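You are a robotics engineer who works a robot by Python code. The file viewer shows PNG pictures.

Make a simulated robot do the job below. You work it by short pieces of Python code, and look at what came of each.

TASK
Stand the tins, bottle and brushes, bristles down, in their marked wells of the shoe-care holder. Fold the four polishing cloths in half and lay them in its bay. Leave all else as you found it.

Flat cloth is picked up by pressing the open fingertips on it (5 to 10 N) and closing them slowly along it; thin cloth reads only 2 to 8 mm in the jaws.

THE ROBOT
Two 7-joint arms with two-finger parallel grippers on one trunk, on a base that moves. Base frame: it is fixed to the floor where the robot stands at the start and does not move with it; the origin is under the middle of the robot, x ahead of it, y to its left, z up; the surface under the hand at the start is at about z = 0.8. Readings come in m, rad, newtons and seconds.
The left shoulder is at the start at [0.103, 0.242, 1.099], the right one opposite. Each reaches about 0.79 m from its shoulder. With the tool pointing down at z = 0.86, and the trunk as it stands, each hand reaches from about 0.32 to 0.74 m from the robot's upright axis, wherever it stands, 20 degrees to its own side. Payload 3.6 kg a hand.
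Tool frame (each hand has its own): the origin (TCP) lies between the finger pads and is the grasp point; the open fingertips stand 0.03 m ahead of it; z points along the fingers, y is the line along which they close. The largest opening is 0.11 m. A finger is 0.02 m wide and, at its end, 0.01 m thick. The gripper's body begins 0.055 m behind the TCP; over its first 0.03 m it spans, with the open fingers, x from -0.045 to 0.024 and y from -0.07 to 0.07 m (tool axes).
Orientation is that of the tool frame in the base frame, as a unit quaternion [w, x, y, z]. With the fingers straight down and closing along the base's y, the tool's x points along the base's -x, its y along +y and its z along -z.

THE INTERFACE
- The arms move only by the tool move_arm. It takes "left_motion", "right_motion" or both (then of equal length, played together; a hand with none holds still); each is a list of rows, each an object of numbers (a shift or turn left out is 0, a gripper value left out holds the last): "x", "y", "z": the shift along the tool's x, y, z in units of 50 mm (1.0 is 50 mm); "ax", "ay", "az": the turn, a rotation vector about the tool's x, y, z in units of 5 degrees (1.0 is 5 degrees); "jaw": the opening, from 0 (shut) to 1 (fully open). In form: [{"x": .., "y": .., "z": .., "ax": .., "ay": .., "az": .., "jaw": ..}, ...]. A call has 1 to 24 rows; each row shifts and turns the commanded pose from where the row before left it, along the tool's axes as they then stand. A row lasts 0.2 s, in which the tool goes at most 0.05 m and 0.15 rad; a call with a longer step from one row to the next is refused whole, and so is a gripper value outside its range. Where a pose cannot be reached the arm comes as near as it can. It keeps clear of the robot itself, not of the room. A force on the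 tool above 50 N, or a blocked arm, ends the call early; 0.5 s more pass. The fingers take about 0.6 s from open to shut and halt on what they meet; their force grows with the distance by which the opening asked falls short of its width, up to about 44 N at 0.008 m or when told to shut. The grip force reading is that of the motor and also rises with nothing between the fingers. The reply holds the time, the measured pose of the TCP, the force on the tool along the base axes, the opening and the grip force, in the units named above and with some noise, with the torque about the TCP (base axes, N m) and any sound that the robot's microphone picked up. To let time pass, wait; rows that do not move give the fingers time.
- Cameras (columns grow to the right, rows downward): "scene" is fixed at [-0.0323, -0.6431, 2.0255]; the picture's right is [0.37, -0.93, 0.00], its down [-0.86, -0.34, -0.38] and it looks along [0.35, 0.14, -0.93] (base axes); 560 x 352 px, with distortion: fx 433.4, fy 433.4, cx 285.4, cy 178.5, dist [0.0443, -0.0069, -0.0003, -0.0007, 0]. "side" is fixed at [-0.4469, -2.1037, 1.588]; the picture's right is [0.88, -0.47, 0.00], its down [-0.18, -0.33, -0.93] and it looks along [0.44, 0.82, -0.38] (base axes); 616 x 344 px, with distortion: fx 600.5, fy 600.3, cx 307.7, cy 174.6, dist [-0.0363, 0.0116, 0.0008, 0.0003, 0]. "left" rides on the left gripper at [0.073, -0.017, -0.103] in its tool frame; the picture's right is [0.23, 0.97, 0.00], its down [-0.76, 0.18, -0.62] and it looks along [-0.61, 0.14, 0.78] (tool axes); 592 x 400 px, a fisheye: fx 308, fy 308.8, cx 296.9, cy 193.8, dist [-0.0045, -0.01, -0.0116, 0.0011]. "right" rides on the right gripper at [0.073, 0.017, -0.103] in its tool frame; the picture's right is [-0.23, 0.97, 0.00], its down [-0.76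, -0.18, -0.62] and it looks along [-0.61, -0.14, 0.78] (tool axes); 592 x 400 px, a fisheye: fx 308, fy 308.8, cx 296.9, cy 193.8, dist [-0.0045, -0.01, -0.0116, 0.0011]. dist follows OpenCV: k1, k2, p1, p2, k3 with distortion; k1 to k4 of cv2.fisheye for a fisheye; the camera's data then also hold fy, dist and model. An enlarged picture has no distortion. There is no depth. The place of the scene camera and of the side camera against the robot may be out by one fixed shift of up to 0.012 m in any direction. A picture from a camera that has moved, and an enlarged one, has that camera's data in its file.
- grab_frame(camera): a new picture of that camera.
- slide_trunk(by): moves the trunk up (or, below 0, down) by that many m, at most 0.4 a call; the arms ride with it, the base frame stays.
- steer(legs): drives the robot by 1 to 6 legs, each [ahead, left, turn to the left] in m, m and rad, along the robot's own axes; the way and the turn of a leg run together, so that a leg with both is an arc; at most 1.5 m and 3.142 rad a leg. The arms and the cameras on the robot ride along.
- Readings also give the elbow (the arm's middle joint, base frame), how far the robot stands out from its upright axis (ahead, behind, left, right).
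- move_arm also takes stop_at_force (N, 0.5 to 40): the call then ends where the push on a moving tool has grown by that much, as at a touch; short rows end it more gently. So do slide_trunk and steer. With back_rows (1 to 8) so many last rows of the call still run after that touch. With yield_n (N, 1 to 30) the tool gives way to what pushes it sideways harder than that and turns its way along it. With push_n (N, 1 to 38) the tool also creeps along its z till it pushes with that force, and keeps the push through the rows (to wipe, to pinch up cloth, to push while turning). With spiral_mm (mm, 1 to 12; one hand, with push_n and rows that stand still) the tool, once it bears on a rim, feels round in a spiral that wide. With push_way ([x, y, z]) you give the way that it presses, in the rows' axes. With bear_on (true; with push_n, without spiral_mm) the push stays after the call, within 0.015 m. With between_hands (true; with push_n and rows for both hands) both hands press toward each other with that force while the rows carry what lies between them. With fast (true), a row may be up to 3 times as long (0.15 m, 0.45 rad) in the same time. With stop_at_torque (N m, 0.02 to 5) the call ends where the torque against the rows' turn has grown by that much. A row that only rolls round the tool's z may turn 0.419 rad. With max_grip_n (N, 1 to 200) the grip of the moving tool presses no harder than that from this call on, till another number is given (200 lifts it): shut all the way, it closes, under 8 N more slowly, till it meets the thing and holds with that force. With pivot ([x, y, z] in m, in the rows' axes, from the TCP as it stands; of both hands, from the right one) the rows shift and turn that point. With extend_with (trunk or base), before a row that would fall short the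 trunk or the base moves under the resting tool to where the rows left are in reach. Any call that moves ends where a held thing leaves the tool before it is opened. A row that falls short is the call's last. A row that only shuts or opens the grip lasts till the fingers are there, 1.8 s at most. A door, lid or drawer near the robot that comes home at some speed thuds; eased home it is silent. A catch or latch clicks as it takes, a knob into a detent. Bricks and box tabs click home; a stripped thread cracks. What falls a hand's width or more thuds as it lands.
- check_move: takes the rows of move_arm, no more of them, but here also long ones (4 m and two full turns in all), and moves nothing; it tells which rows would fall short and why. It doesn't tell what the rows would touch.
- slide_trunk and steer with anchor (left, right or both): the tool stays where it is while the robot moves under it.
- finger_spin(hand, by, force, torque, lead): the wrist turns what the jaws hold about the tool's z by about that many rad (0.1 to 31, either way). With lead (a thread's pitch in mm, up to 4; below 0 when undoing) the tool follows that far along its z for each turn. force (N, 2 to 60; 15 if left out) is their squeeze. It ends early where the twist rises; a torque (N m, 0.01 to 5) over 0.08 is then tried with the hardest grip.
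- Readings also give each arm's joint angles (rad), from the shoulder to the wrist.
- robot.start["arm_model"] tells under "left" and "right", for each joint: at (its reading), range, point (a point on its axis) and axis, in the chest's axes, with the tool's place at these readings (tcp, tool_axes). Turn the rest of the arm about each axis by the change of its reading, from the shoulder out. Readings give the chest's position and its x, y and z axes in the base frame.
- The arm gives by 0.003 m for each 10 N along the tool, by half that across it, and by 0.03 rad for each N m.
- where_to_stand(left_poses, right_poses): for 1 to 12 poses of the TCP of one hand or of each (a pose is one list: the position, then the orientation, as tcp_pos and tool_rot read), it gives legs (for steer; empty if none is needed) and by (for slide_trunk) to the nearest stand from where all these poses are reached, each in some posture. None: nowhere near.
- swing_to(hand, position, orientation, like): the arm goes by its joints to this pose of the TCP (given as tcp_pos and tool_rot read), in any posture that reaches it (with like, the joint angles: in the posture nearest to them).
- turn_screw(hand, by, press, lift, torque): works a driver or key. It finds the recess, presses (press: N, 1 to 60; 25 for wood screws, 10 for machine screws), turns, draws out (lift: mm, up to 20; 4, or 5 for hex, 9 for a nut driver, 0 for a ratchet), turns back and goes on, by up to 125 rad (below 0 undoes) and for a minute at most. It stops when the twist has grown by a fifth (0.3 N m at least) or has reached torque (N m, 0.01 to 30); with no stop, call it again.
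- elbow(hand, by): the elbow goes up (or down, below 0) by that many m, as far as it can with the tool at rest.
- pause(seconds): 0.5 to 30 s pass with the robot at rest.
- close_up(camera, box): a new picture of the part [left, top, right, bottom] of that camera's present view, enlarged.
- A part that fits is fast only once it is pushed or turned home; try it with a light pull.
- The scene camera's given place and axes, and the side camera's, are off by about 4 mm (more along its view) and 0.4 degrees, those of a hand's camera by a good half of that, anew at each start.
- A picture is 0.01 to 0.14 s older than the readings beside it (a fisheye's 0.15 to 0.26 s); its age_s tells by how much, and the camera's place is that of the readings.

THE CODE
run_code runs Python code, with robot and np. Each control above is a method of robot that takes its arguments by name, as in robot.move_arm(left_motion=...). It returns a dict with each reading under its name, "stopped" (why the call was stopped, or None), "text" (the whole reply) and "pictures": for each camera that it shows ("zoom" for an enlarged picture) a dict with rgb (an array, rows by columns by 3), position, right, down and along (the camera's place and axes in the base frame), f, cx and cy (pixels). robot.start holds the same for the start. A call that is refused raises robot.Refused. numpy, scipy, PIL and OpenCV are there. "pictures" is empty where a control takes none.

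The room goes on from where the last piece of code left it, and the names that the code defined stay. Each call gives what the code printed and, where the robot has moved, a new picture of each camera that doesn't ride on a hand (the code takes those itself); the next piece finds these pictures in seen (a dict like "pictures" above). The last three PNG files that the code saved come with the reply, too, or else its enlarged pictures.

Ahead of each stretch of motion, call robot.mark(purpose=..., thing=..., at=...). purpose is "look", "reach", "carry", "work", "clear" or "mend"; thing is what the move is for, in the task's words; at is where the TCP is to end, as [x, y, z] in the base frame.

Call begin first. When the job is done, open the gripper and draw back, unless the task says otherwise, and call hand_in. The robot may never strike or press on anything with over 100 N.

Request:
begin()

```text
The code runs in /workdir/runs/start0.
time_s: 0.0
left_tcp_pos: [0.47, 0.0639, 1.0824]
left_tool_rot: [0.003, 0.0, 1.0, 0.003]
left_force: [0.0, 0.0, 0.0]
left_moment: [0.0, 0.0, 0.0]
left_grip_width: 0.1102
left_finger_force: 0.1
left_joint angles: [2.307, 0.387, -1.644, 1.691, 2.704, -2.007, 1.967]
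left_elbow: [0.367, 0.3321, 1.241]
right_tcp_pos: [0.4616, -0.3355, 0.9919]
right_tool_rot: [-0.004, 0.001, 1.0, -0.001]
right_force: [0.0, 0.0, 0.0]
right_moment: [0.0, 0.0, 0.0]
right_grip_width: 0.1102
right_finger_force: 0.0
right_joint angles: [1.819, 1.169, -1.311, 1.97, 2.534, -2.307, 1.667]
right_elbow: [0.2511, -0.518, 1.1079]
trunk travel left (down, up): [-0.216, 0.547]
robot x, y, heading: [-0.0007, -0.0016, -0.0]
stands out: [0.53, 0.27, 0.4, 0.59]
chest position: [0.0844, -0.0001, 1.1033]
chest axes: [[0.9725, 0.0, -0.2329], [0.0, 1.0, 0.0001], [0.2329, -0.0001, 0.9725]]
at 0 s; pictures: scene, side
```

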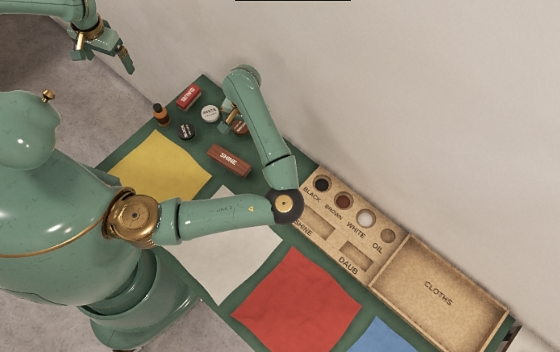

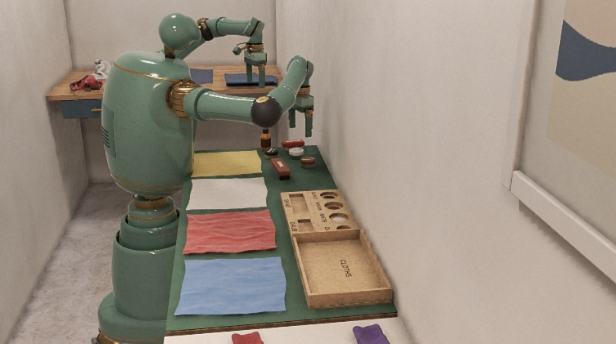

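```python
import pprint
print(robot.start.keys())
for k,v in robot.start.items():
    if k not in('pictures',): pprint.pprint((k,v))
for k,v in robot.start['pictures'].items():
    print(k,{a:(b if a!='rgb' else b.shape) for a,b in v.items()})
from PIL import Image
def save(p,name,s=1):
    im=Image.fromarray(p['rgb'] if isinstance(p,dict) else p)
    if s!=1: im=im.resize((int(im.width*s),int(im.height*s)),Image.LANCZOS)
    im.save(name)
r=robot.grab_frame(camera='left'); L0=r['pictures']['left']
r=robot.grab_frame(camera='right'); R0=r['pictures']['right']
print({a:(b if a!='rgb' else b.shape) for a,b in R0.items()})
save(L0,'l.png',2);save(R0,'r.png',2)
```

```text
dict_keys(['stopped', 'text', 'time_s', 'left_tcp_pos', 'left_tool_rot', 'left_force', 'left_moment', 'left_grip_width', 'left_finger_force', 'left_joint angles', 'left_elbow', 'right_tcp_pos', 'right_tool_rot', 'right_force', 'right_moment', 'right_grip_width', 'right_finger_force', 'right_joint angles', 'right_elbow', 'trunk travel left (down, up)', 'robot x, y, heading', 'stands out', 'chest position', 'chest axes', 'pictures', 'arm_model'])
('stopped', None)
('text',
 'time_s: 0.0\n'
 'left_tcp_pos: [0.47, 0.0639, 1.0824]\n'
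 'left_tool_rot: [0.003, 0.0, 1.0, 0.003]\n'
 'left_force: [0.0, 0.0, 0.0]\n'
 'left_moment: [0.0, 0.0, 0.0]\n'
 'left_grip_width: 0.1102\n'
 'left_finger_force: 0.1\n'
 'left_joint angles: [2.307, 0.387, -1.644, 1.691, 2.704, -2.007, 1.967]\n'
 'left_elbow: [0.367, 0.3321, 1.241]\n'
 'right_tcp_pos: [0.4616, -0.3355, 0.9919]\n'
 'right_tool_rot: [-0.004, 0.001, 1.0, -0.001]\n'
 'right_force: [0.0, 0.0, 0.0]\n'
 'right_moment: [0.0, 0.0, 0.0]\n'
 'right_grip_width: 0.1102\n'
 'right_finger_force: 0.0\n'
 'right_joint angles: [1.819, 1.169, -1.311, 1.97, 2.534, -2.307, 1.667]\n'
 'right_elbow: [0.2511, -0.518, 1.1079]\n'
 'trunk travel left (down, up): [-0.216, 0.547]\n'
 'robot x, y, heading: [-0.0007, -0.0016, -0.0]\n'
 'stands out: [0.53, 0.27, 0.4, 0.59]\n'
 'chest position: [0.0844, -0.0001, 1.1033]\n'
 'chest axes: [[0.9725, 0.0, -0.2329], [0.0, 1.0, 0.0001], [0.2329, -0.0001, '
 '0.9725]]')
('time_s', 0.0)
('left_tcp_pos', [0.47, 0.0639, 1.0824])
('left_tool_rot', [0.003, 0.0, 1.0, 0.003])
('left_force', [0.0, 0.0, 0.0])
('left_moment', [0.0, 0.0, 0.0])
('left_grip_width', 0.1102)
('left_finger_force', 0.1)
('left_joint angles', [2.307, 0.387, -1.644, 1.691, 2.704, -2.007, 1.967])
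('left_elbow', [0.367, 0.3321, 1.241])
('right_tcp_pos', [0.4616, -0.3355, 0.9919])
('right_tool_rot', [-0.004, 0.001, 1.0, -0.001])
('right_force', [0.0, 0.0, 0.0])
('right_moment', [0.0, 0.0, 0.0])
('right_grip_width', 0.1102)
('right_finger_force', 0.0)
('right_joint angles', [1.819, 1.169, -1.311, 1.97, 2.534, -2.307, 1.667])
('right_elbow', [0.2511, -0.518, 1.1079])
('trunk travel left (down, up)', [-0.216, 0.547])
('robot x, y, heading', [-0.0007, -0.0016, -0.0])
('stands out', [0.53, 0.27, 0.4, 0.59])
('chest position', [0.0844, -0.0001, 1.1033])
('chest axes',
 [[0.9725, 0.0, -0.2329], [0.0, 1.0, 0.0001], [0.2329, -0.0001, 0.9725]])
('arm_model',
 {'left': {'at': [2.30733,
                  0.38676,
                  -1.64375,
                  1.6907,
                  2.70386,
                  -2.00695,
                  1.96629],
           'axis': [[0.0, -1.0, 0.0001],
                    [-0.6721, 0.0001, 0.7404],
                    [-0.6858, -0.3772, -0.6224],
                    [0.65, 0.0674, -0.757],
                    [-0.2431, 0.9622, -0.1231],
                    [-0.8957, 0.3314, 0.2965],
                    [-0.2389, -0.0054, 0.971]],
           'point': [[0.0193, 0.1738, 0.0001],
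                     [0.0193, 0.2419, 0.0001],
                     [0.0835, 0.2772, 0.0584],
                     [0.2428, 0.3326, 0.2001],
                     [0.2862, 0.2516, 0.2302],
                     [0.3338, 0.0632, 0.2543],
                     [0.3469, 0.0635, 0.2009]],
           'range': [[-1.15192, 2.96706],
                     [-0.40143, 2.56563],
                     [-2.56563, 2.56563],
                     [0.03491, 2.51327],
                     [-2.86234, 2.86234],
                     [-2.86234, 2.86234],
                     [-3.00197, 3.00197]],
           'slides': [False, False, False, False, False, False, False],
           'tcp': [0.3792, 0.0642, 0.0698],
           'tool_axes': [[-0.971, 0.0007, -0.2389],
                         [-0.0007, 1.0, 0.0054],
                         [0.2389, 0.0054, -0.971]]},
  'right': {'at': [1.81951,
                   1.16885,
                   -1.31127,
                   1.97065,
                   2.53509,
                   -2.3075,
                   1.66627],
            'axis': [[0.0, -1.0, 0.0001],
                     [0.2467, -0.0001, -0.9691],
                     [0.3791, -0.9203, 0.0966],
                     [-0.4673, -0.1003, 0.8784],
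                     [0.5881, 0.7065, 0.3936],
                     [0.9525, 0.079, -0.2942],
                     [0.2243, -0.0028, -0.9745]],
            'point': [[0.0193, -0.1735, 0.0002],
                      [0.0193, -0.2416, 0.0002],
                      [0.0547, -0.3277, 0.0092],
                      [0.1608, -0.5177, 0.044],
                      [0.2343, -0.473, 0.0882],
                      [0.3495, -0.3346, 0.1652],
                      [0.3618, -0.3348, 0.1116]],
            'range': [[-1.15192, 2.96706],
                      [-0.40143, 2.56563],
                      [-2.56563, 2.56563],
                      [0.03491, 2.51327],
                      [-2.86234, 2.86234],
                      [-2.86234, 2.86234],
                      [-3.00197, 3.00197]],
            'slides': [False, False, False, False, False, False, False],
            'tcp': [0.3921, -0.3352, -0.0199],
            'tool_axes': [[-0.9745, 0.0025, -0.2243],
                          [0.003, 1.0, -0.0022],
                          [0.2243, -0.0028, -0.9745]]}})
scene {'position': array([-0.0323, -0.6431,  2.0255]), 'right': array([ 0.3711, -0.9286,  0.    ]), 'down': array([-0.8604, -0.3438, -0.3761]), 'along': array([ 0.3492,  0.1395, -0.9266]), 'f': 433.4, 'cx': 285.4, 'cy': 178.5, 'fy': 433.4, 'dist': array([ 0.0443, -0.0069, -0.0003, -0.0007,  0.    ]), 'model': 'radial', 'age_s': 0.044, 'rgb': (352, 560, 3)}
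right {'position': array([ 0.3897, -0.3184,  1.0958]), 'right': array([ 0.2303,  0.9731, -0.0063]), 'down': array([ 0.7673, -0.1776,  0.6162]), 'along': array([ 0.5985, -0.1467, -0.7876]), 'f': 308.0, 'cx': 296.9, 'cy': 193.8, 'fy': 308.8, 'dist': array([-0.0045, -0.01  , -0.0116,  0.0011]), 'model': 'fisheye', 'age_s': 0.183, 'rgb': (400, 592, 3)}
left {'position': array([0.3964, 0.048 , 1.1854]), 'right': array([-0.2261,  0.9741,  0.0027]), 'down': array([0.7587, 0.1744, 0.6276]), 'along': array([ 0.6109,  0.144 , -0.7785]), 'f': 308.0, 'cx': 296.9, 'cy': 193.8, 'fy': 308.8, 'dist': array([-0.0045, -0.01  , -0.0116,  0.0011]), 'model': 'fisheye', 'age_s': 0.194, 'rgb': (400, 592, 3)}
side {'position': array([-0.4469, -2.1037,  1.588 ]), 'right': array([ 0.8828, -0.4698,  0.    ]), 'down': array([-0.1771, -0.3328, -0.9262]), 'along': array([ 0.4352,  0.8176, -0.377 ]), 'f': 600.5, 'cx': 307.7, 'cy': 174.6, 'fy': 600.3, 'dist': array([-0.0363,  0.0116,  0.0008,  0.0003,  0.    ]), 'model': 'radial', 'age_s': 0.025, 'rgb': (344, 616, 3)}
{'position': array([ 0.3897, -0.3184,  1.0958]), 'right': array([ 0.2303,  0.9731, -0.0063]), 'down': array([ 0.7673, -0.1776,  0.6162]), 'along': array([ 0.5985, -0.1467, -0.7876]), 'f': 308.0, 'cx': 296.9, 'cy': 193.8, 'fy': 308.8, 'dist': array([-0.0045, -0.01  , -0.0116,  0.0011]), 'model': 'fisheye', 'age_s': 0.183, 'rgb': (400, 592, 3)}
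at 0 s; pictures: l.png, r.png
```

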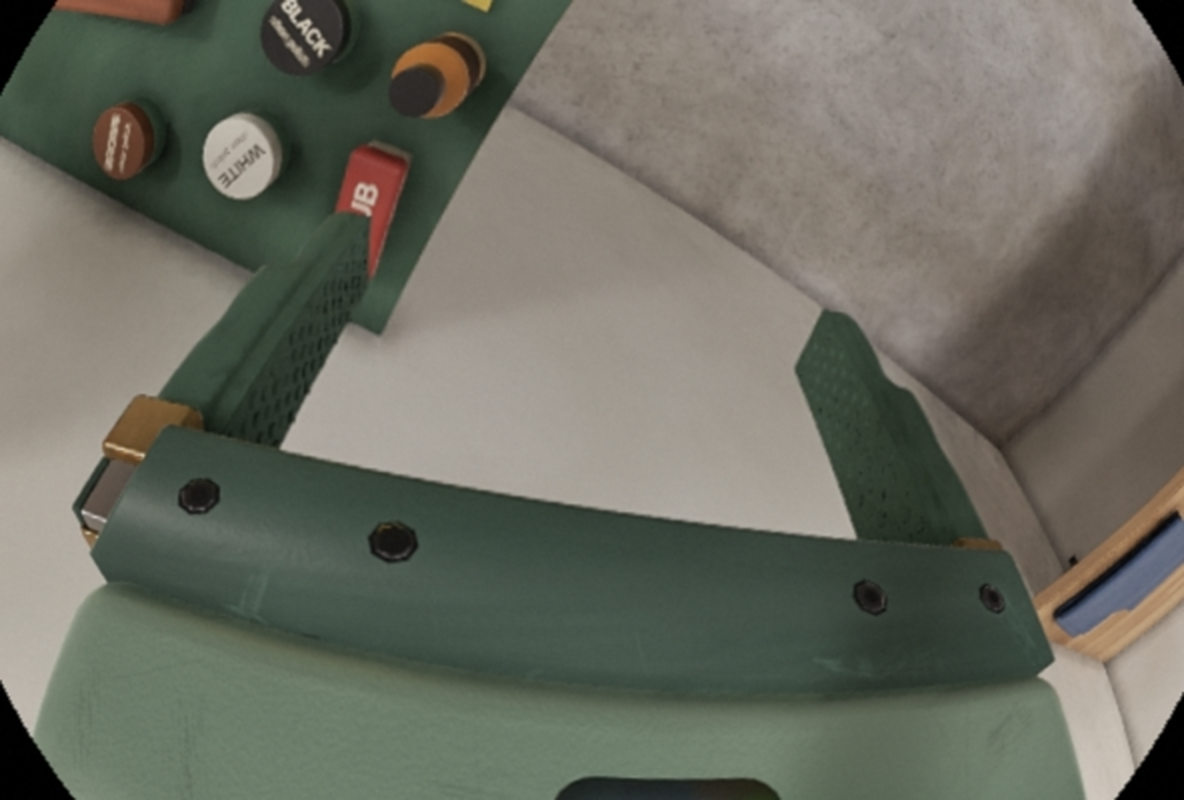

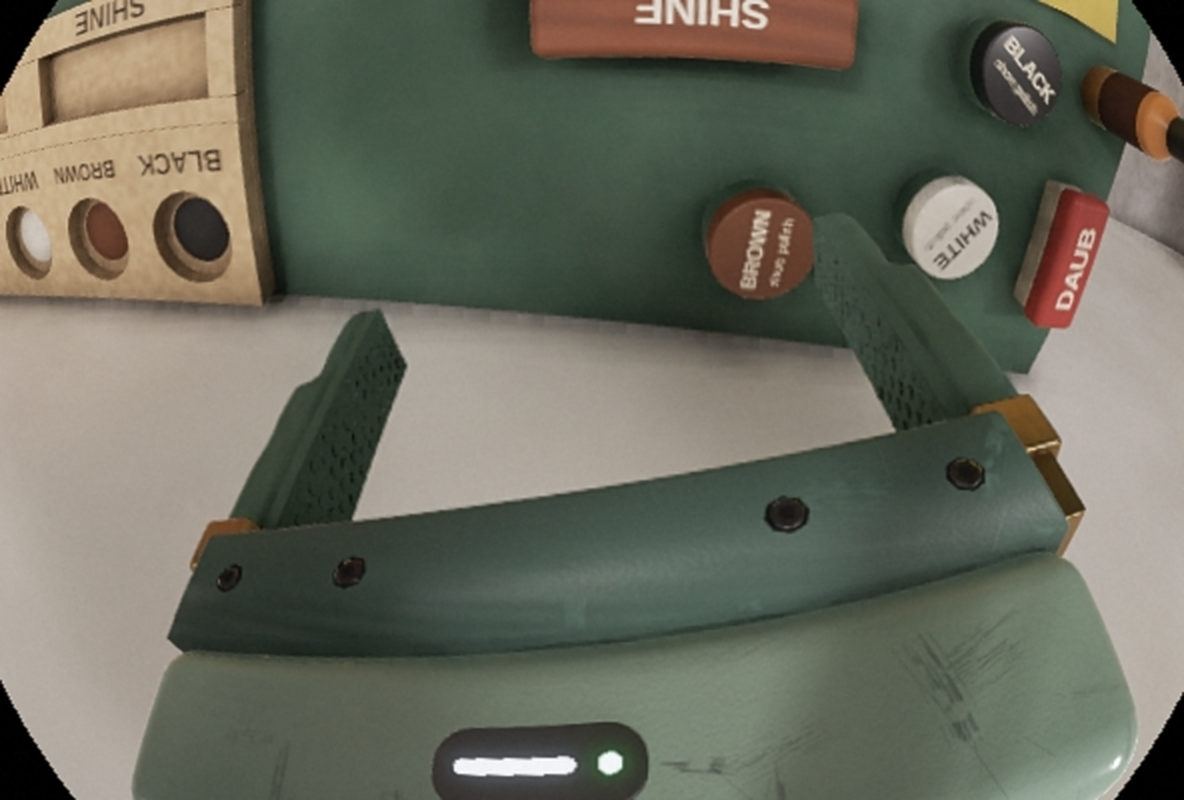

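```python
def cu(cam,box,name=None):
    r=robot.close_up(camera=cam,box=box); p=r['pictures']['zoom']
    if name: save(p,name)
    return p
Z1=cu('scene',[140,65,270,190],'z1.png')
Z2=cu('scene',[280,150,420,290],'z2.png')
Z3=cu('side',[235,110,345,190],'z3.png')
print({a:(b if a!='rgb' else b.shape) for a,b in Z1.items()})
```

```text
{'position': array([-0.0323, -0.6431,  2.0255]), 'right': array([ 0.3711, -0.9286,  0.    ]), 'down': array([-0.8604, -0.3438, -0.3761]), 'along': array([ 0.3492,  0.1395, -0.9266]), 'f': 1217.0, 'cx': 504.5, 'cy': 317.6, 'age_s': 0.044, 'rgb': (350, 560, 3)}
at 0 s; pictures: z1.png, z2.png, z3.png
```

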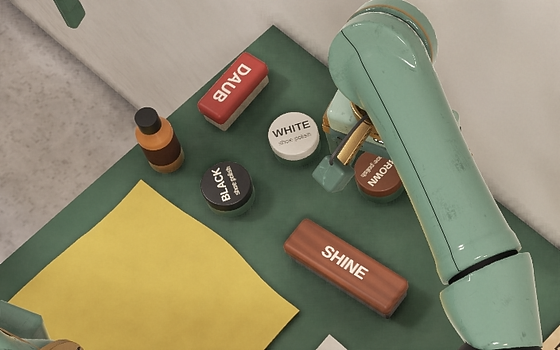

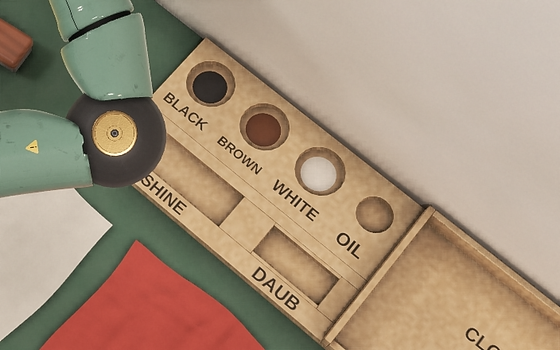

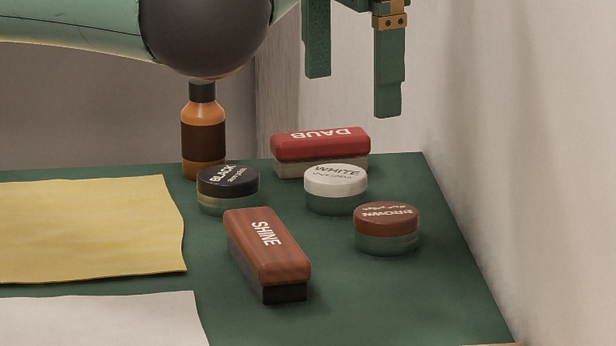

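```python
import cv2
from scipy.spatial.transform import Rotation as Rot
def ray(p,u,v):
    fx=p['f']; fy=p.get('fy',fx)
    K=np.array([[fx,0,p['cx']],[0,fy,p['cy']],[0,0,1.]])
    pt=np.array([[[u,v]]],float)
    if p.get('dist') is None: x,y=(u-p['cx'])/fx,(v-p['cy'])/fy
    elif p.get('model')=='fisheye': x,y=cv2.fisheye.undistortPoints(pt,K,np.array(p['dist'],float))[0,0]
    else: x,y=cv2.undistortPoints(pt,K,np.array(p['dist'],float))[0,0]
    d=x*np.array(p['right'])+y*np.array(p['down'])+np.array(p['along'])
    return np.array(p['position']),d/np.linalg.norm(d)
def onz(p,u,v,z):
    o,d=ray(p,u,v); return o+d*(z-o[2])/d[2]
def proj(p,P):
    P=np.atleast_2d(np.array(P,float))-np.array(p['position'])
    c=np.stack([P@p['right'],P@p['down'],P@p['along']],1)
    fx=p['f']; fy=p.get('fy',fx)
    if p.get('dist') is None:
        return np.stack([fx*c[:,0]/c[:,2]+p['cx'],fy*c[:,1]/c[:,2]+p['cy']],1)
    if p.get('model')=='fisheye':
        r=np.hypot(c[:,0],c[:,1])+1e-12; th=np.arctan2(r,c[:,2]); k=p['dist']
        td=th*(1+k[0]*th**2+k[1]*th**4+k[2]*th**6+k[3]*th**8)
        return np.stack([fx*td*c[:,0]/r+p['cx'],fy*td*c[:,1]/r+p['cy']],1)
    K=np.array([[fx,0,p['cx']],[0,fy,p['cy']],[0,0,1.]])
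    return cv2.projectPoints(c,np.zeros(3),np.zeros(3),K,np.array(p['dist'],float))[0][:,0]
def tri(*obs):
    A=np.zeros((3,3));b=np.zeros(3);rs=[]
    for p,u,v in obs:
        o,d=ray(p,u,v);M=np.eye(3)-np.outer(d,d);A+=M;b+=M@o;rs.append((o,M))
    X=np.linalg.solve(A,b)
    return X.round(4),[round(float(np.linalg.norm(M@(X-o))),4) for o,M in rs]
def ortho(p,x0,x1,y0,y1,z,res=0.001,name=None,grid=0.05):
    # top view: up=+x, right=-y
    xs=np.arange(x1,x0,-res); ys=np.arange(y1,y0,-res)
    X,Y=np.meshgrid(xs,ys,indexing='ij')
    uv=proj(p,np.stack([X.ravel(),Y.ravel(),np.full(X.size,z)],1)).reshape(X.shape+(2,)).astype(np.float32)
    im=cv2.remap(np.ascontiguousarray(p['rgb']),uv[...,0],uv[...,1],cv2.INTER_CUBIC)
    if grid:
        ov=im.copy()
        for x in np.arange(np.ceil(x0/grid)*grid,x1,grid):
            r=int(round((x1-x)/res)); cv2.line(ov,(0,r),(im.shape[1],r),(0,255,255),1); cv2.putText(im,'%.2f'%x,(2,r-2),0,0.4,(255,255,0),1); cv2.putText(ov,'%.2f'%x,(2,r-2),0,0.4,(255,255,0),1)
        for y in np.arange(np.ceil(y0/grid)*grid,y1,grid):
            c=int(round((y1-y)/res)); cv2.line(ov,(c,0),(c,im.shape[0]),(0,255,255),1); cv2.putText(im,'%.2f'%y,(c+2,12),0,0.4,(255,0,0),1); cv2.putText(ov,'%.2f'%y,(c+2,12),0,0.4,(255,0,0),1)
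        im=cv2.addWeighted(im,0.7,ov,0.3,0)
    if name: save(im,name)
    return im
S0=robot.start['pictures']['scene']; D0=robot.start['pictures']['side']
ortho(S0,0.1,0.7,-1.35,0.1,0.80,0.001,'o1.png')
Z4=cu('side',[270,180,400,315],'z4.png')
Z5=cu('side',[160,140,320,340],'z5.png')
```

```text
at 0 s; pictures: o1.png, z4.png, z5.png
```

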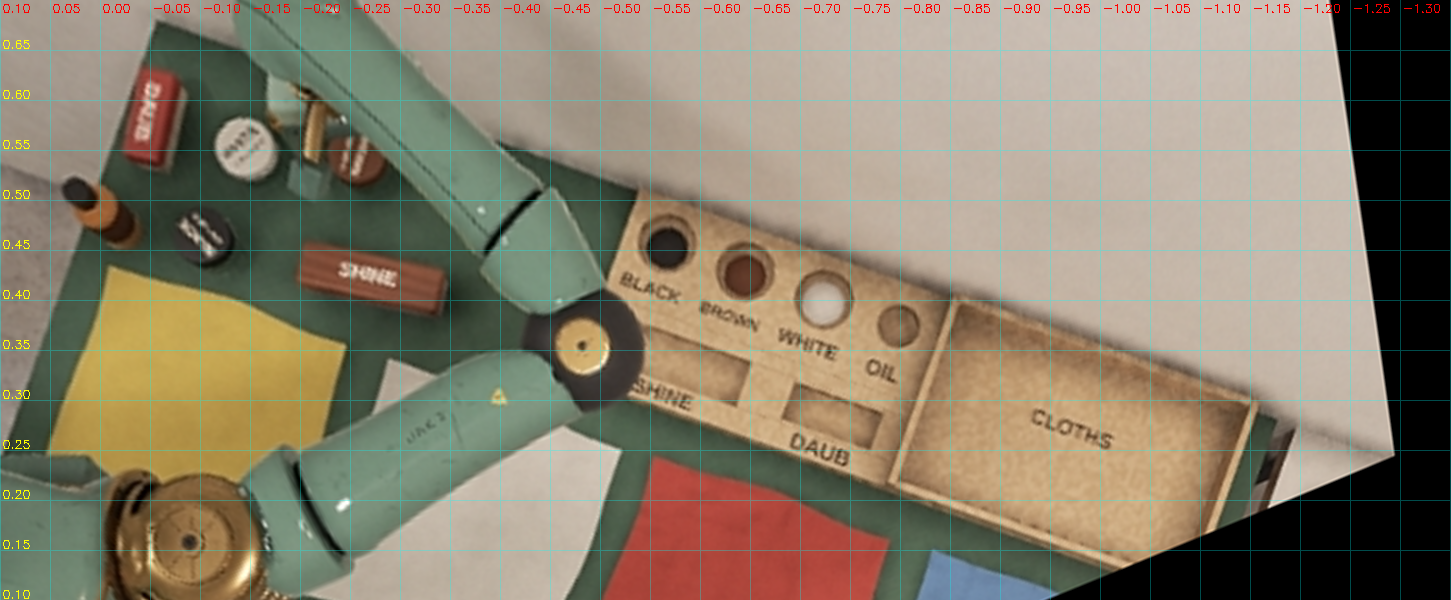

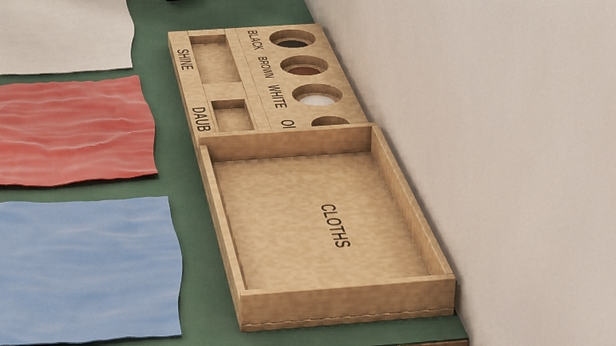

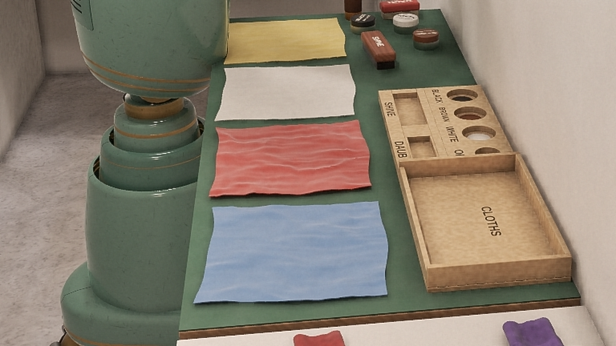

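```python
Z6=cu('scene',[190,180,400,352],'z6.png')
Z7=cu('scene',[340,215,540,352],'z7.png')
Z8=cu('scene',[80,115,260,260],'z8.png')
```

```text
at 0 s; pictures: z6.png, z7.png, z8.png
```

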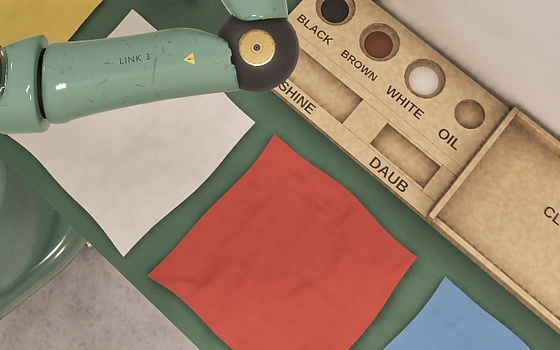

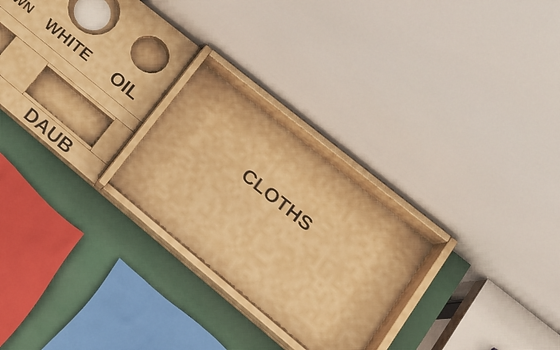

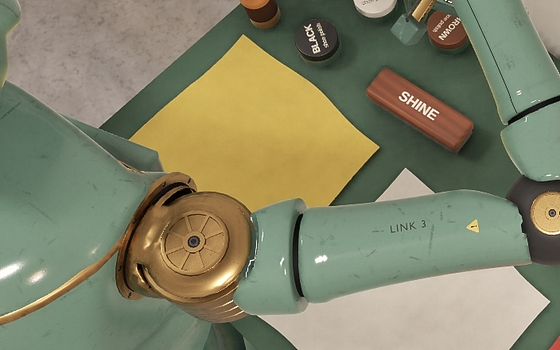

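```python
pairs={
'red far-left':((Z6,274,134),(Z5,359,120)),
'red far-right':((Z6,417,257),(Z5,372,187)),
'red near-left':((Z6,148,275),(Z5,216,127)),
'white far-right':((Z6,255,123),(Z5,355,114)),
'white near-right':((Z6,124,256),(Z5,215,119)),
'white far-left':((Z6,134,9),(Z5,349,64)),
'blue far-left':((Z6,446,277),(Z5,379,201)),
'yel far-left':((Z8,243,34),(Z3,175,174)),
'yel far-right':((Z8,380,148),(Z3,187,270)),
'table far-left':((Z1,273,25),(Z3,422,152)),
'bay far-left top':((Z7,208,44),(Z4,380,124)),
'bay far-right top':((Z7,457,240),(Z4,456,277)),
'bay near-left top':((Z7,97,184),(Z4,197,137)),
'holder far-left top':((Z2,205,38),(Z4,320,24)),
'black well':((Z2,211,83),(Z4,292,38)),
'brown well':((Z2,264,127),(Z4,304,65)),
'white well':((Z2,320,171),(Z4,317,94)),
'black tin':((Z1,226,184),(Z3,228,174)),
'white tin':((Z1,292,134),(Z3,335,172)),
'brown tin':((Z1,379,174),(Z3,386,211)),
'bottle top':((Z1,147,117),(Z3,202,79)),
}
for k,v in pairs.items(): print(k,tri(*v))
print('hand')
print('black',tri((Z1,226,184),(R0,1020/2,74/2)),tri((R0,1020/2,74/2),(L0,302/2,32/2)))
print('white',tri((Z1,292,134),(R0,951/2,229/2)),tri((R0,951/2,229/2),(L0,240/2,157/2)))
print('brown',tri((Z1,379,174),(R0,761/2,246/2)),tri((R0,761/2,246/2),(L0,122/2,142/2)))
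print('table corner',tri((Z1,273,25),(R0,1028/2,373/2)),tri((R0,1028/2,373/2),(L0,382/2,334/2)))
print('yellow corner',tri((Z8,243,34),(R0,1116/2,42/2)),tri((R0,1116/2,42/2),(L0,487/2,12/2)))
```

```text
red far-left (array([ 0.2461, -0.5514,  0.7807]), [0.0024, 0.0024])
red far-right (array([ 0.1593, -0.7919,  0.7843]), [0.0032, 0.0032])
red near-left (array([ 0.0055, -0.4655,  0.7842]), [0.0012, 0.0012])
white far-right (array([ 0.2518, -0.5203,  0.7784]), [0.002, 0.002])
white near-right (array([ 0.0161, -0.4247,  0.7804]), [0.0011, 0.0011])
white far-left (array([ 0.3468, -0.2839,  0.7738]), [0.0033, 0.0033])
blue far-left (array([ 0.1497, -0.8361,  0.7838]), [0.0026, 0.0026])
yel far-left (array([0.451 , 0.0073, 0.7637]), [0.0034, 0.0034])
yel far-right (array([ 0.3595, -0.24  ,  0.7736]), [0.0023, 0.0023])
table far-left (array([ 0.6969, -0.0397,  0.7619]), [0.0041, 0.0041])
bay far-left top (array([ 0.3995, -0.8529,  0.8155]), [0.0042, 0.0042])
bay far-right top (array([ 0.2899, -1.1485,  0.8217]), [0.0046, 0.0046])
bay near-left top (array([ 0.2084, -0.7854,  0.8145]), [0.003, 0.003])
holder far-left top (array([ 0.5105, -0.5391,  0.7909]), [0.0035, 0.0035])
black well (array([ 0.4543, -0.5663,  0.7939]), [0.0048, 0.0048])
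brown well (array([ 0.4251, -0.6449,  0.7948]), [0.004, 0.004])
white well (array([ 0.3969, -0.7237,  0.7964]), [0.0043, 0.0043])
black tin (array([ 0.4622, -0.1022,  0.7983]), [0.0027, 0.0027])
white tin (array([ 0.5488, -0.144 ,  0.799 ]), [0.0028, 0.0028])
brown tin (array([ 0.5379, -0.26  ,  0.8018]), [0.0019, 0.0019])
bottle top (array([ 0.4804, -0.0097,  0.8587]), [0.0028, 0.0028])
hand
black (array([ 0.4536, -0.1146,  0.8224]), [0.0016, 0.0016]) (array([ 0.4533, -0.1163,  0.8232]), [0.0012, 0.0012])
white (array([ 0.5575, -0.1388,  0.785 ]), [0.0008, 0.0008]) (array([ 0.54  , -0.1592,  0.8212]), [0.0025, 0.0025])
brown (array([ 0.5262, -0.2695,  0.8301]), [0.0004, 0.0004]) (array([ 0.5325, -0.2684,  0.8228]), [0.0027, 0.0027])
table corner (array([ 0.6896, -0.0498,  0.7818]), [0.0002, 0.0002]) (array([ 0.6863, -0.0556,  0.7904]), [0.0036, 0.0036])
yellow corner (array([ 0.4331, -0.0108,  0.7991]), [0.0011, 0.0011]) (array([ 0.4335, -0.0081,  0.7957]), [0.0008, 0.0008])
at 0 s; pictures: none, as the robot has not moved
```

```python
RA=cu('right',[430,0,592,110],'ra.png')
RB=cu('right',[430,80,592,195],'rb.png')
RC=cu('right',[0,0,170,165],'rc.png')
print({a:(b if a!='rgb' else b.shape) for a,b in RA.items()})
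```

```text
{'position': array([ 0.3897, -0.3184,  1.0958]), 'right': array([ 0.2303,  0.9731, -0.0063]), 'down': array([ 0.7673, -0.1776,  0.6162]), 'along': array([ 0.5985, -0.1467, -0.7876]), 'f': 320.7, 'cx': -95.9, 'cy': 687.5, 'age_s': 0.183, 'rgb': (592, 592, 3)}
at 0 s; pictures: ra.png, rb.png, rc.png
```

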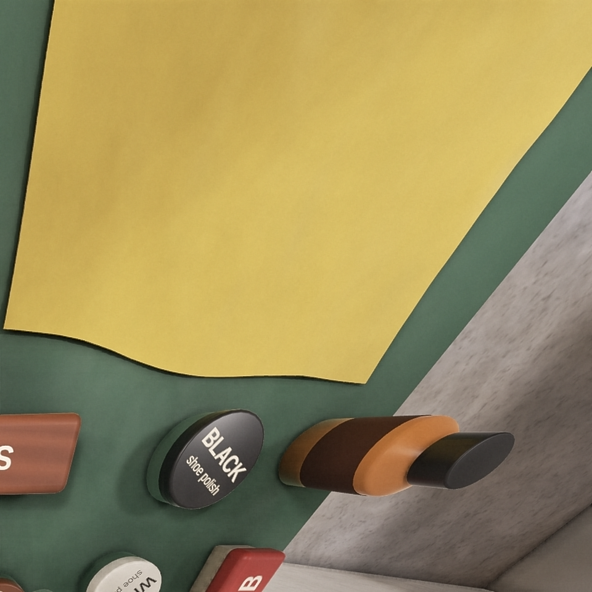

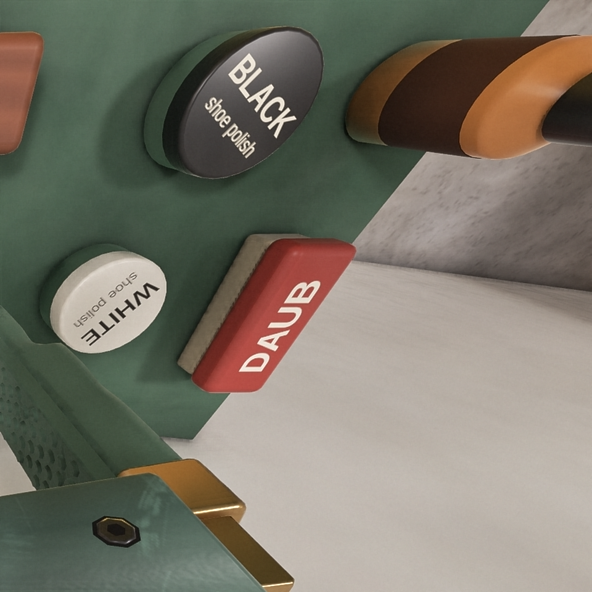

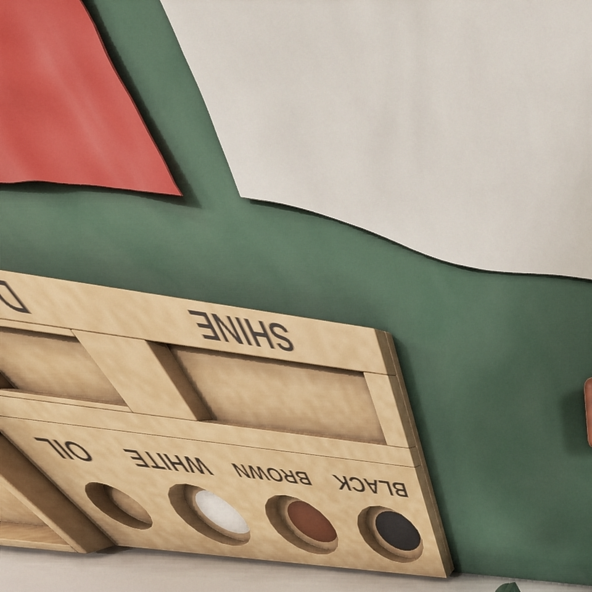

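```python
LA=cu('left',[110,0,270,110],'la.png')
DA=cu('side',[250,125,325,175],'da.png')
DB=cu('side',[275,183,365,243],'db.png')
```

```text
at 0 s; pictures: la.png, da.png, db.png
```

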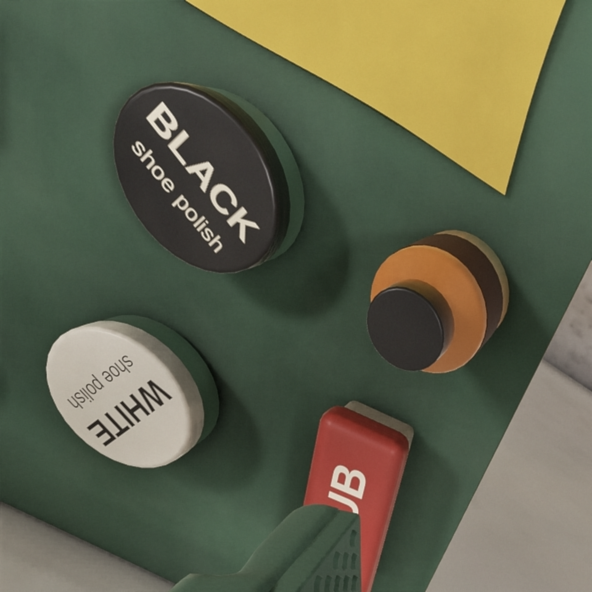

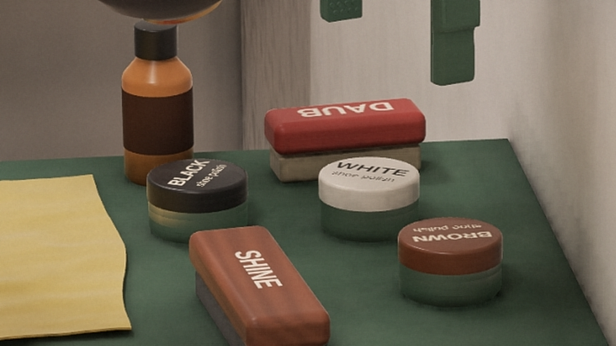

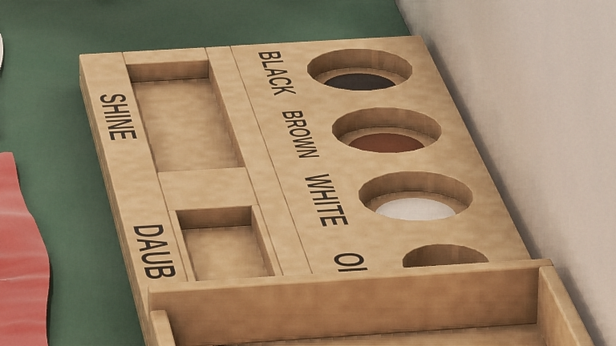

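```python
from scipy.optimize import least_squares
camof={}
for p in (S0,Z1,Z2,Z6,Z7,Z8): camof[id(p)]='scene'
for p in (D0,Z3,Z4,Z5,DA,DB): camof[id(p)]='side'
for p in (R0,RA,RB,RC): camof[id(p)]='R0'
for p in (L0,LA): camof[id(p)]='L0'
pts={
'red far-left':[(Z6,274,134),(Z5,359,120),(RC,183,196),(DB,13,152)],
'red far-right':[(Z6,417,257),(Z5,372,187)],
'red near-left':[(Z6,148,275),(Z5,216,127)],
'white far-right':[(Z6,255,123),(Z5,355,114),(RC,241,197)],
'white near-right':[(Z6,124,256),(Z5,215,119)],
'white far-left':[(Z6,134,9),(Z5,349,64),(Z3,193,290)],
'blue far-left':[(Z6,446,277),(Z5,379,201)],
'yel far-left':[(Z8,243,34),(DA,92,174),(RA,365,383),(LA,507,195),(Z1,141,179)],
'yel far-right':[(Z8,380,148),(DA,132,330),(RA,4,329),(Z1,299,311)],
'table far-left':[(Z1,273,25),(DA,508,138),(RB,193,439),(L0,191,167)],
'bay far-left top':[(Z7,208,44),(DB,549,259)],
'bay far-right top':[(Z7,457,240),(Z4,456,277)],
'bay near-left top':[(Z7,97,184),(DB,148,285)],
'holder far-left top':[(Z2,205,38),(DB,420,36),(RC,447,577)],
'holder near-left top':[(DB,79,54),(RC,375,328)],
'black well':[(Z2,211,83),(DB,359,69),(RC,390,535)],
'brown well':[(Z2,264,127),(DB,386,130),(RC,302,524)],
'white well':[(Z2,320,171),(DB,416,196),(RC,209,514)],
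'oil well':[(Z2,375,214),(RC,119,505)],
'shine w nl':[(DB,126,63),(RC,364,373)],
'shine w nr':[(DB,160,171),(RC,146,340),(Z2,219,228)],
'shine w fr':[(DB,246,167),(RC,196,420),(Z2,243,196)],
'shine w fl':[(DB,209,60),(RC,386,446)],
'daub w nl':[(DB,175,210),(RC,73,330),(Z2,251,252)],
'daub w fl':[(DB,259,205),(RC,131,411),(Z2,274,224)],
'black tin':[(Z1,226,184),(DA,196,175),(RB,243,103),(LA,196,178)],
'white tin':[(Z1,292,134),(DA,369,172),(RB,110,303),(LA,119,396)],
'brown tin':[(Z1,379,174),(DA,450,235),(R0,761/2,246/2),(L0,122/2,142/2)],
'bottle top':[(Z1,147,117),(RA,480,460),(LA,405,328)],
}
cams=['scene','side','R0','L0']
def adj(p,d):
    q=dict(p); R=Rot.from_rotvec(d[3:6]).as_matrix()
    q['position']=np.array(p['position'])+d[:3]
    for k in('right','down','along'): q[k]=R@np.array(p[k])
    return q
names=list(pts)
X0=np.array([tri(*pts[n])[0] for n in names])
groups=[['holder far-left top','holder near-left top','black well','brown well','white well','oil well','shine w nl','shine w nr','shine w fr','shine w fl','daub w nl','daub w fl'],['bay far-left top','bay far-right top','bay near-left top']]
cl=[n for n in names if n.split()[0] in('red','white','blue','yel') and '-' in n]
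def res(x):
    C=x[:24].reshape(4,6); sh=x[24:27]; X=x[27:].reshape(-1,3); out=[]
    for i,n in enumerate(names):
        for p,u,v in pts[n]:
            q=adj(p,C[cams.index(camof[id(p)])])
            out+=list((proj(q,X[i])[0]-[u,v])/1.2)
    out+=list((C[0,:3]-sh)/0.004)+list((C[1,:3]-sh)/0.004)+list(sh/0.007)+list(C[2,:3]/0.003)+list(C[3,:3]/0.003)
    out+=list(C[:2,3:].ravel()/0.006)+list(C[2:,3:].ravel()/0.006)
    for g in groups:
        z=np.array([X[names.index(n),2] for n in g]); out+=list((z-z.mean())/0.0003)
    z=np.array([X[names.index(n),2] for n in cl]); out+=list((z-z.mean())/0.002)
    return np.array(out)
sol=least_squares(res,np.r_[np.zeros(27),X0.ravel()],loss='soft_l1')
C=sol.x[:24].reshape(4,6); X=sol.x[27:].reshape(-1,3)
np.set_printoptions(precision=4,suppress=True,linewidth=150)
print(C,sol.x[24:27],np.abs(sol.fun).max(),np.sqrt((sol.fun**2).mean()))
PT=dict(zip(names,X))
for n in names: print(n,PT[n])
```

```text
[[-0.0006  0.0004  0.0006  0.0024  0.0013 -0.0009]
 [-0.0017 -0.0004  0.0009  0.0081 -0.0087  0.0024]
 [-0.      0.0013  0.0025  0.0071 -0.0038  0.0061]
 [ 0.0002 -0.0013 -0.0027  0.0002  0.0027 -0.0037]] [-0.001   0.      0.0006] 2.534431625532155 0.5694570249093193
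red far-left [ 0.2406 -0.551   0.8045]
red far-right [ 0.157  -0.7873  0.8026]
red near-left [ 0.004  -0.4647  0.8035]
white far-right [ 0.2473 -0.5197  0.8017]
white near-right [ 0.0142 -0.4251  0.8025]
white far-left [ 0.3384 -0.2891  0.8023]
blue far-left [ 0.1474 -0.831   0.8021]
yel far-left [ 0.4321 -0.0074  0.8013]
yel far-right [ 0.3524 -0.2443  0.8007]
table far-left [ 0.6793 -0.055   0.7989]
bay far-left top [ 0.3913 -0.8462  0.8368]
bay far-right top [ 0.2872 -1.141   0.8368]
bay near-left top [ 0.2066 -0.7813  0.8368]
holder far-left top [ 0.5015 -0.5391  0.8173]
holder near-left top [ 0.3175 -0.4731  0.8173]
black well [ 0.4465 -0.5656  0.8174]
brown well [ 0.4185 -0.6429  0.8173]
white well [ 0.3909 -0.7209  0.8174]
oil well [ 0.3652 -0.7941  0.8173]
shine w nl [ 0.3354 -0.4976  0.8174]
shine w nr [ 0.287  -0.6339  0.8174]
shine w fr [ 0.3301 -0.6493  0.8174]
shine w fl [ 0.3787 -0.5147  0.8173]
daub w nl [ 0.2726 -0.6779  0.8173]
daub w fl [ 0.3142 -0.693   0.8174]
black tin [ 0.4495 -0.1148  0.8302]
white tin [ 0.5353 -0.1563  0.8316]
brown tin [ 0.5288 -0.2649  0.8302]
bottle top [ 0.4675 -0.0241  0.8923]
at 0 s; pictures: none, as the robot has not moved
```

```python
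def fix(p): return adj(p,C[cams.index(camof[id(p)])])
d=PT['holder far-left top']-PT['bay far-right top']; TH=np.arctan2(d[1],d[0])-np.pi/2
d2=PT['black well']-PT['oil well']; print(np.degrees(TH),np.degrees(np.arctan2(d2[1],d2[0]))-90)
TH=np.radians(-19.6)
N=np.array([np.cos(TH),np.sin(TH),0]); Lf=np.array([-np.sin(TH),np.cos(TH),0]); UP=np.array([0,0,1.])
def W(a,b,z): return a*N+b*Lf+z*UP
def T(P): P=np.array(P); return np.array([P@N,P@Lf,P[2]])
for n in names: print(n,T(PT[n]))
def tv(p,a0,a1,b0,b1,z,res=0.0005,name=None,grid=0.02,marks=()):
    xs=np.arange(a1,a0,-res); ys=np.arange(b1,b0,-res)
    A,B=np.meshgrid(xs,ys,indexing='ij')
    P=A.reshape(-1,1)*N+B.reshape(-1,1)*Lf+z*UP
    uv=proj(p,P).reshape(A.shape+(2,)).astype(np.float32)
    im=cv2.remap(np.ascontiguousarray(p['rgb']),uv[...,0],uv[...,1],cv2.INTER_CUBIC)
    if grid:
        ov=im.copy(); tx=[]
        for x in np.arange(np.ceil(a0/grid)*grid,a1,grid):
            r=int(round((a1-x)/res)); cv2.line(ov,(0,r),(im.shape[1],r),(0,255,255),1); tx.append(('%.2f'%x,(2,r-2)))
        for y in np.arange(np.ceil(b0/grid)*grid,b1,grid):
            c=int(round((b1-y)/res)); cv2.line(ov,(c,0),(c,im.shape[0]),(0,255,255),1); tx.append(('%.2f'%y,(c+1,12)))
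        im=cv2.addWeighted(im,0.75,ov,0.25,0)
        for t,o in tx: cv2.putText(im,t,o,0,0.36,(255,255,0),1)
    for m in marks:
        cv2.circle(im,(int(round((b1-m[1])/res)),int(round((a1-m[0])/res))),max(2,int(round(m[2]/res))) if len(m)>2 else 2,(255,0,255),1)
    if name: save(im,name)
    return im
tv(fix(Z2),0.44,0.68,-0.68,-0.32,0.8173,0.0004,'t1.png')
tv(fix(Z1),0.40,0.68,-0.2,0.18,0.831,0.0004,'t2.png')
tv(fix(S0),0.1,0.7,-1.1,0.22,0.801,0.001,'t3.png',grid=0.05);
```

```text
-19.591484456023828 -19.583924570071858
red far-left [ 0.4115 -0.4384  0.8045]
red far-right [ 0.412  -0.689   0.8026]
red near-left [ 0.1597 -0.4364  0.8035]
white far-right [ 0.4073 -0.4066  0.8017]
white near-right [ 0.156  -0.3957  0.8025]
white far-left [ 0.4157 -0.1589  0.8023]
blue far-left [ 0.4177 -0.7334  0.8021]
yel far-left [0.4095 0.1379 0.8013]
yel far-right [ 0.414  -0.1119  0.8007]
table far-left [0.6584 0.1761 0.7989]
bay far-left top [ 0.6525 -0.6659  0.8368]
bay far-right top [ 0.6533 -0.9786  0.8368]
bay near-left top [ 0.4567 -0.6667  0.8368]
holder far-left top [ 0.6532 -0.3396  0.8173]
holder near-left top [ 0.4578 -0.3392  0.8173]
black well [ 0.6104 -0.3831  0.8174]
brown well [ 0.6099 -0.4653  0.8173]
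white well [ 0.6101 -0.548   0.8174]
oil well [ 0.6105 -0.6256  0.8173]
shine w nl [ 0.4828 -0.3562  0.8174]
shine w nr [ 0.4831 -0.5009  0.8174]
shine w fr [ 0.5288 -0.501   0.8174]
shine w fl [ 0.5294 -0.3579  0.8173]
daub w nl [ 0.4843 -0.5472  0.8173]
daub w fl [ 0.5284 -0.5475  0.8174]
black tin [0.4619 0.0427 0.8302]
white tin [0.5567 0.0324 0.8316]
brown tin [ 0.587  -0.0721  0.8302]
bottle top [0.4485 0.1341 0.8923]
at 0 s; pictures: t1.png, t2.png, t3.png
```

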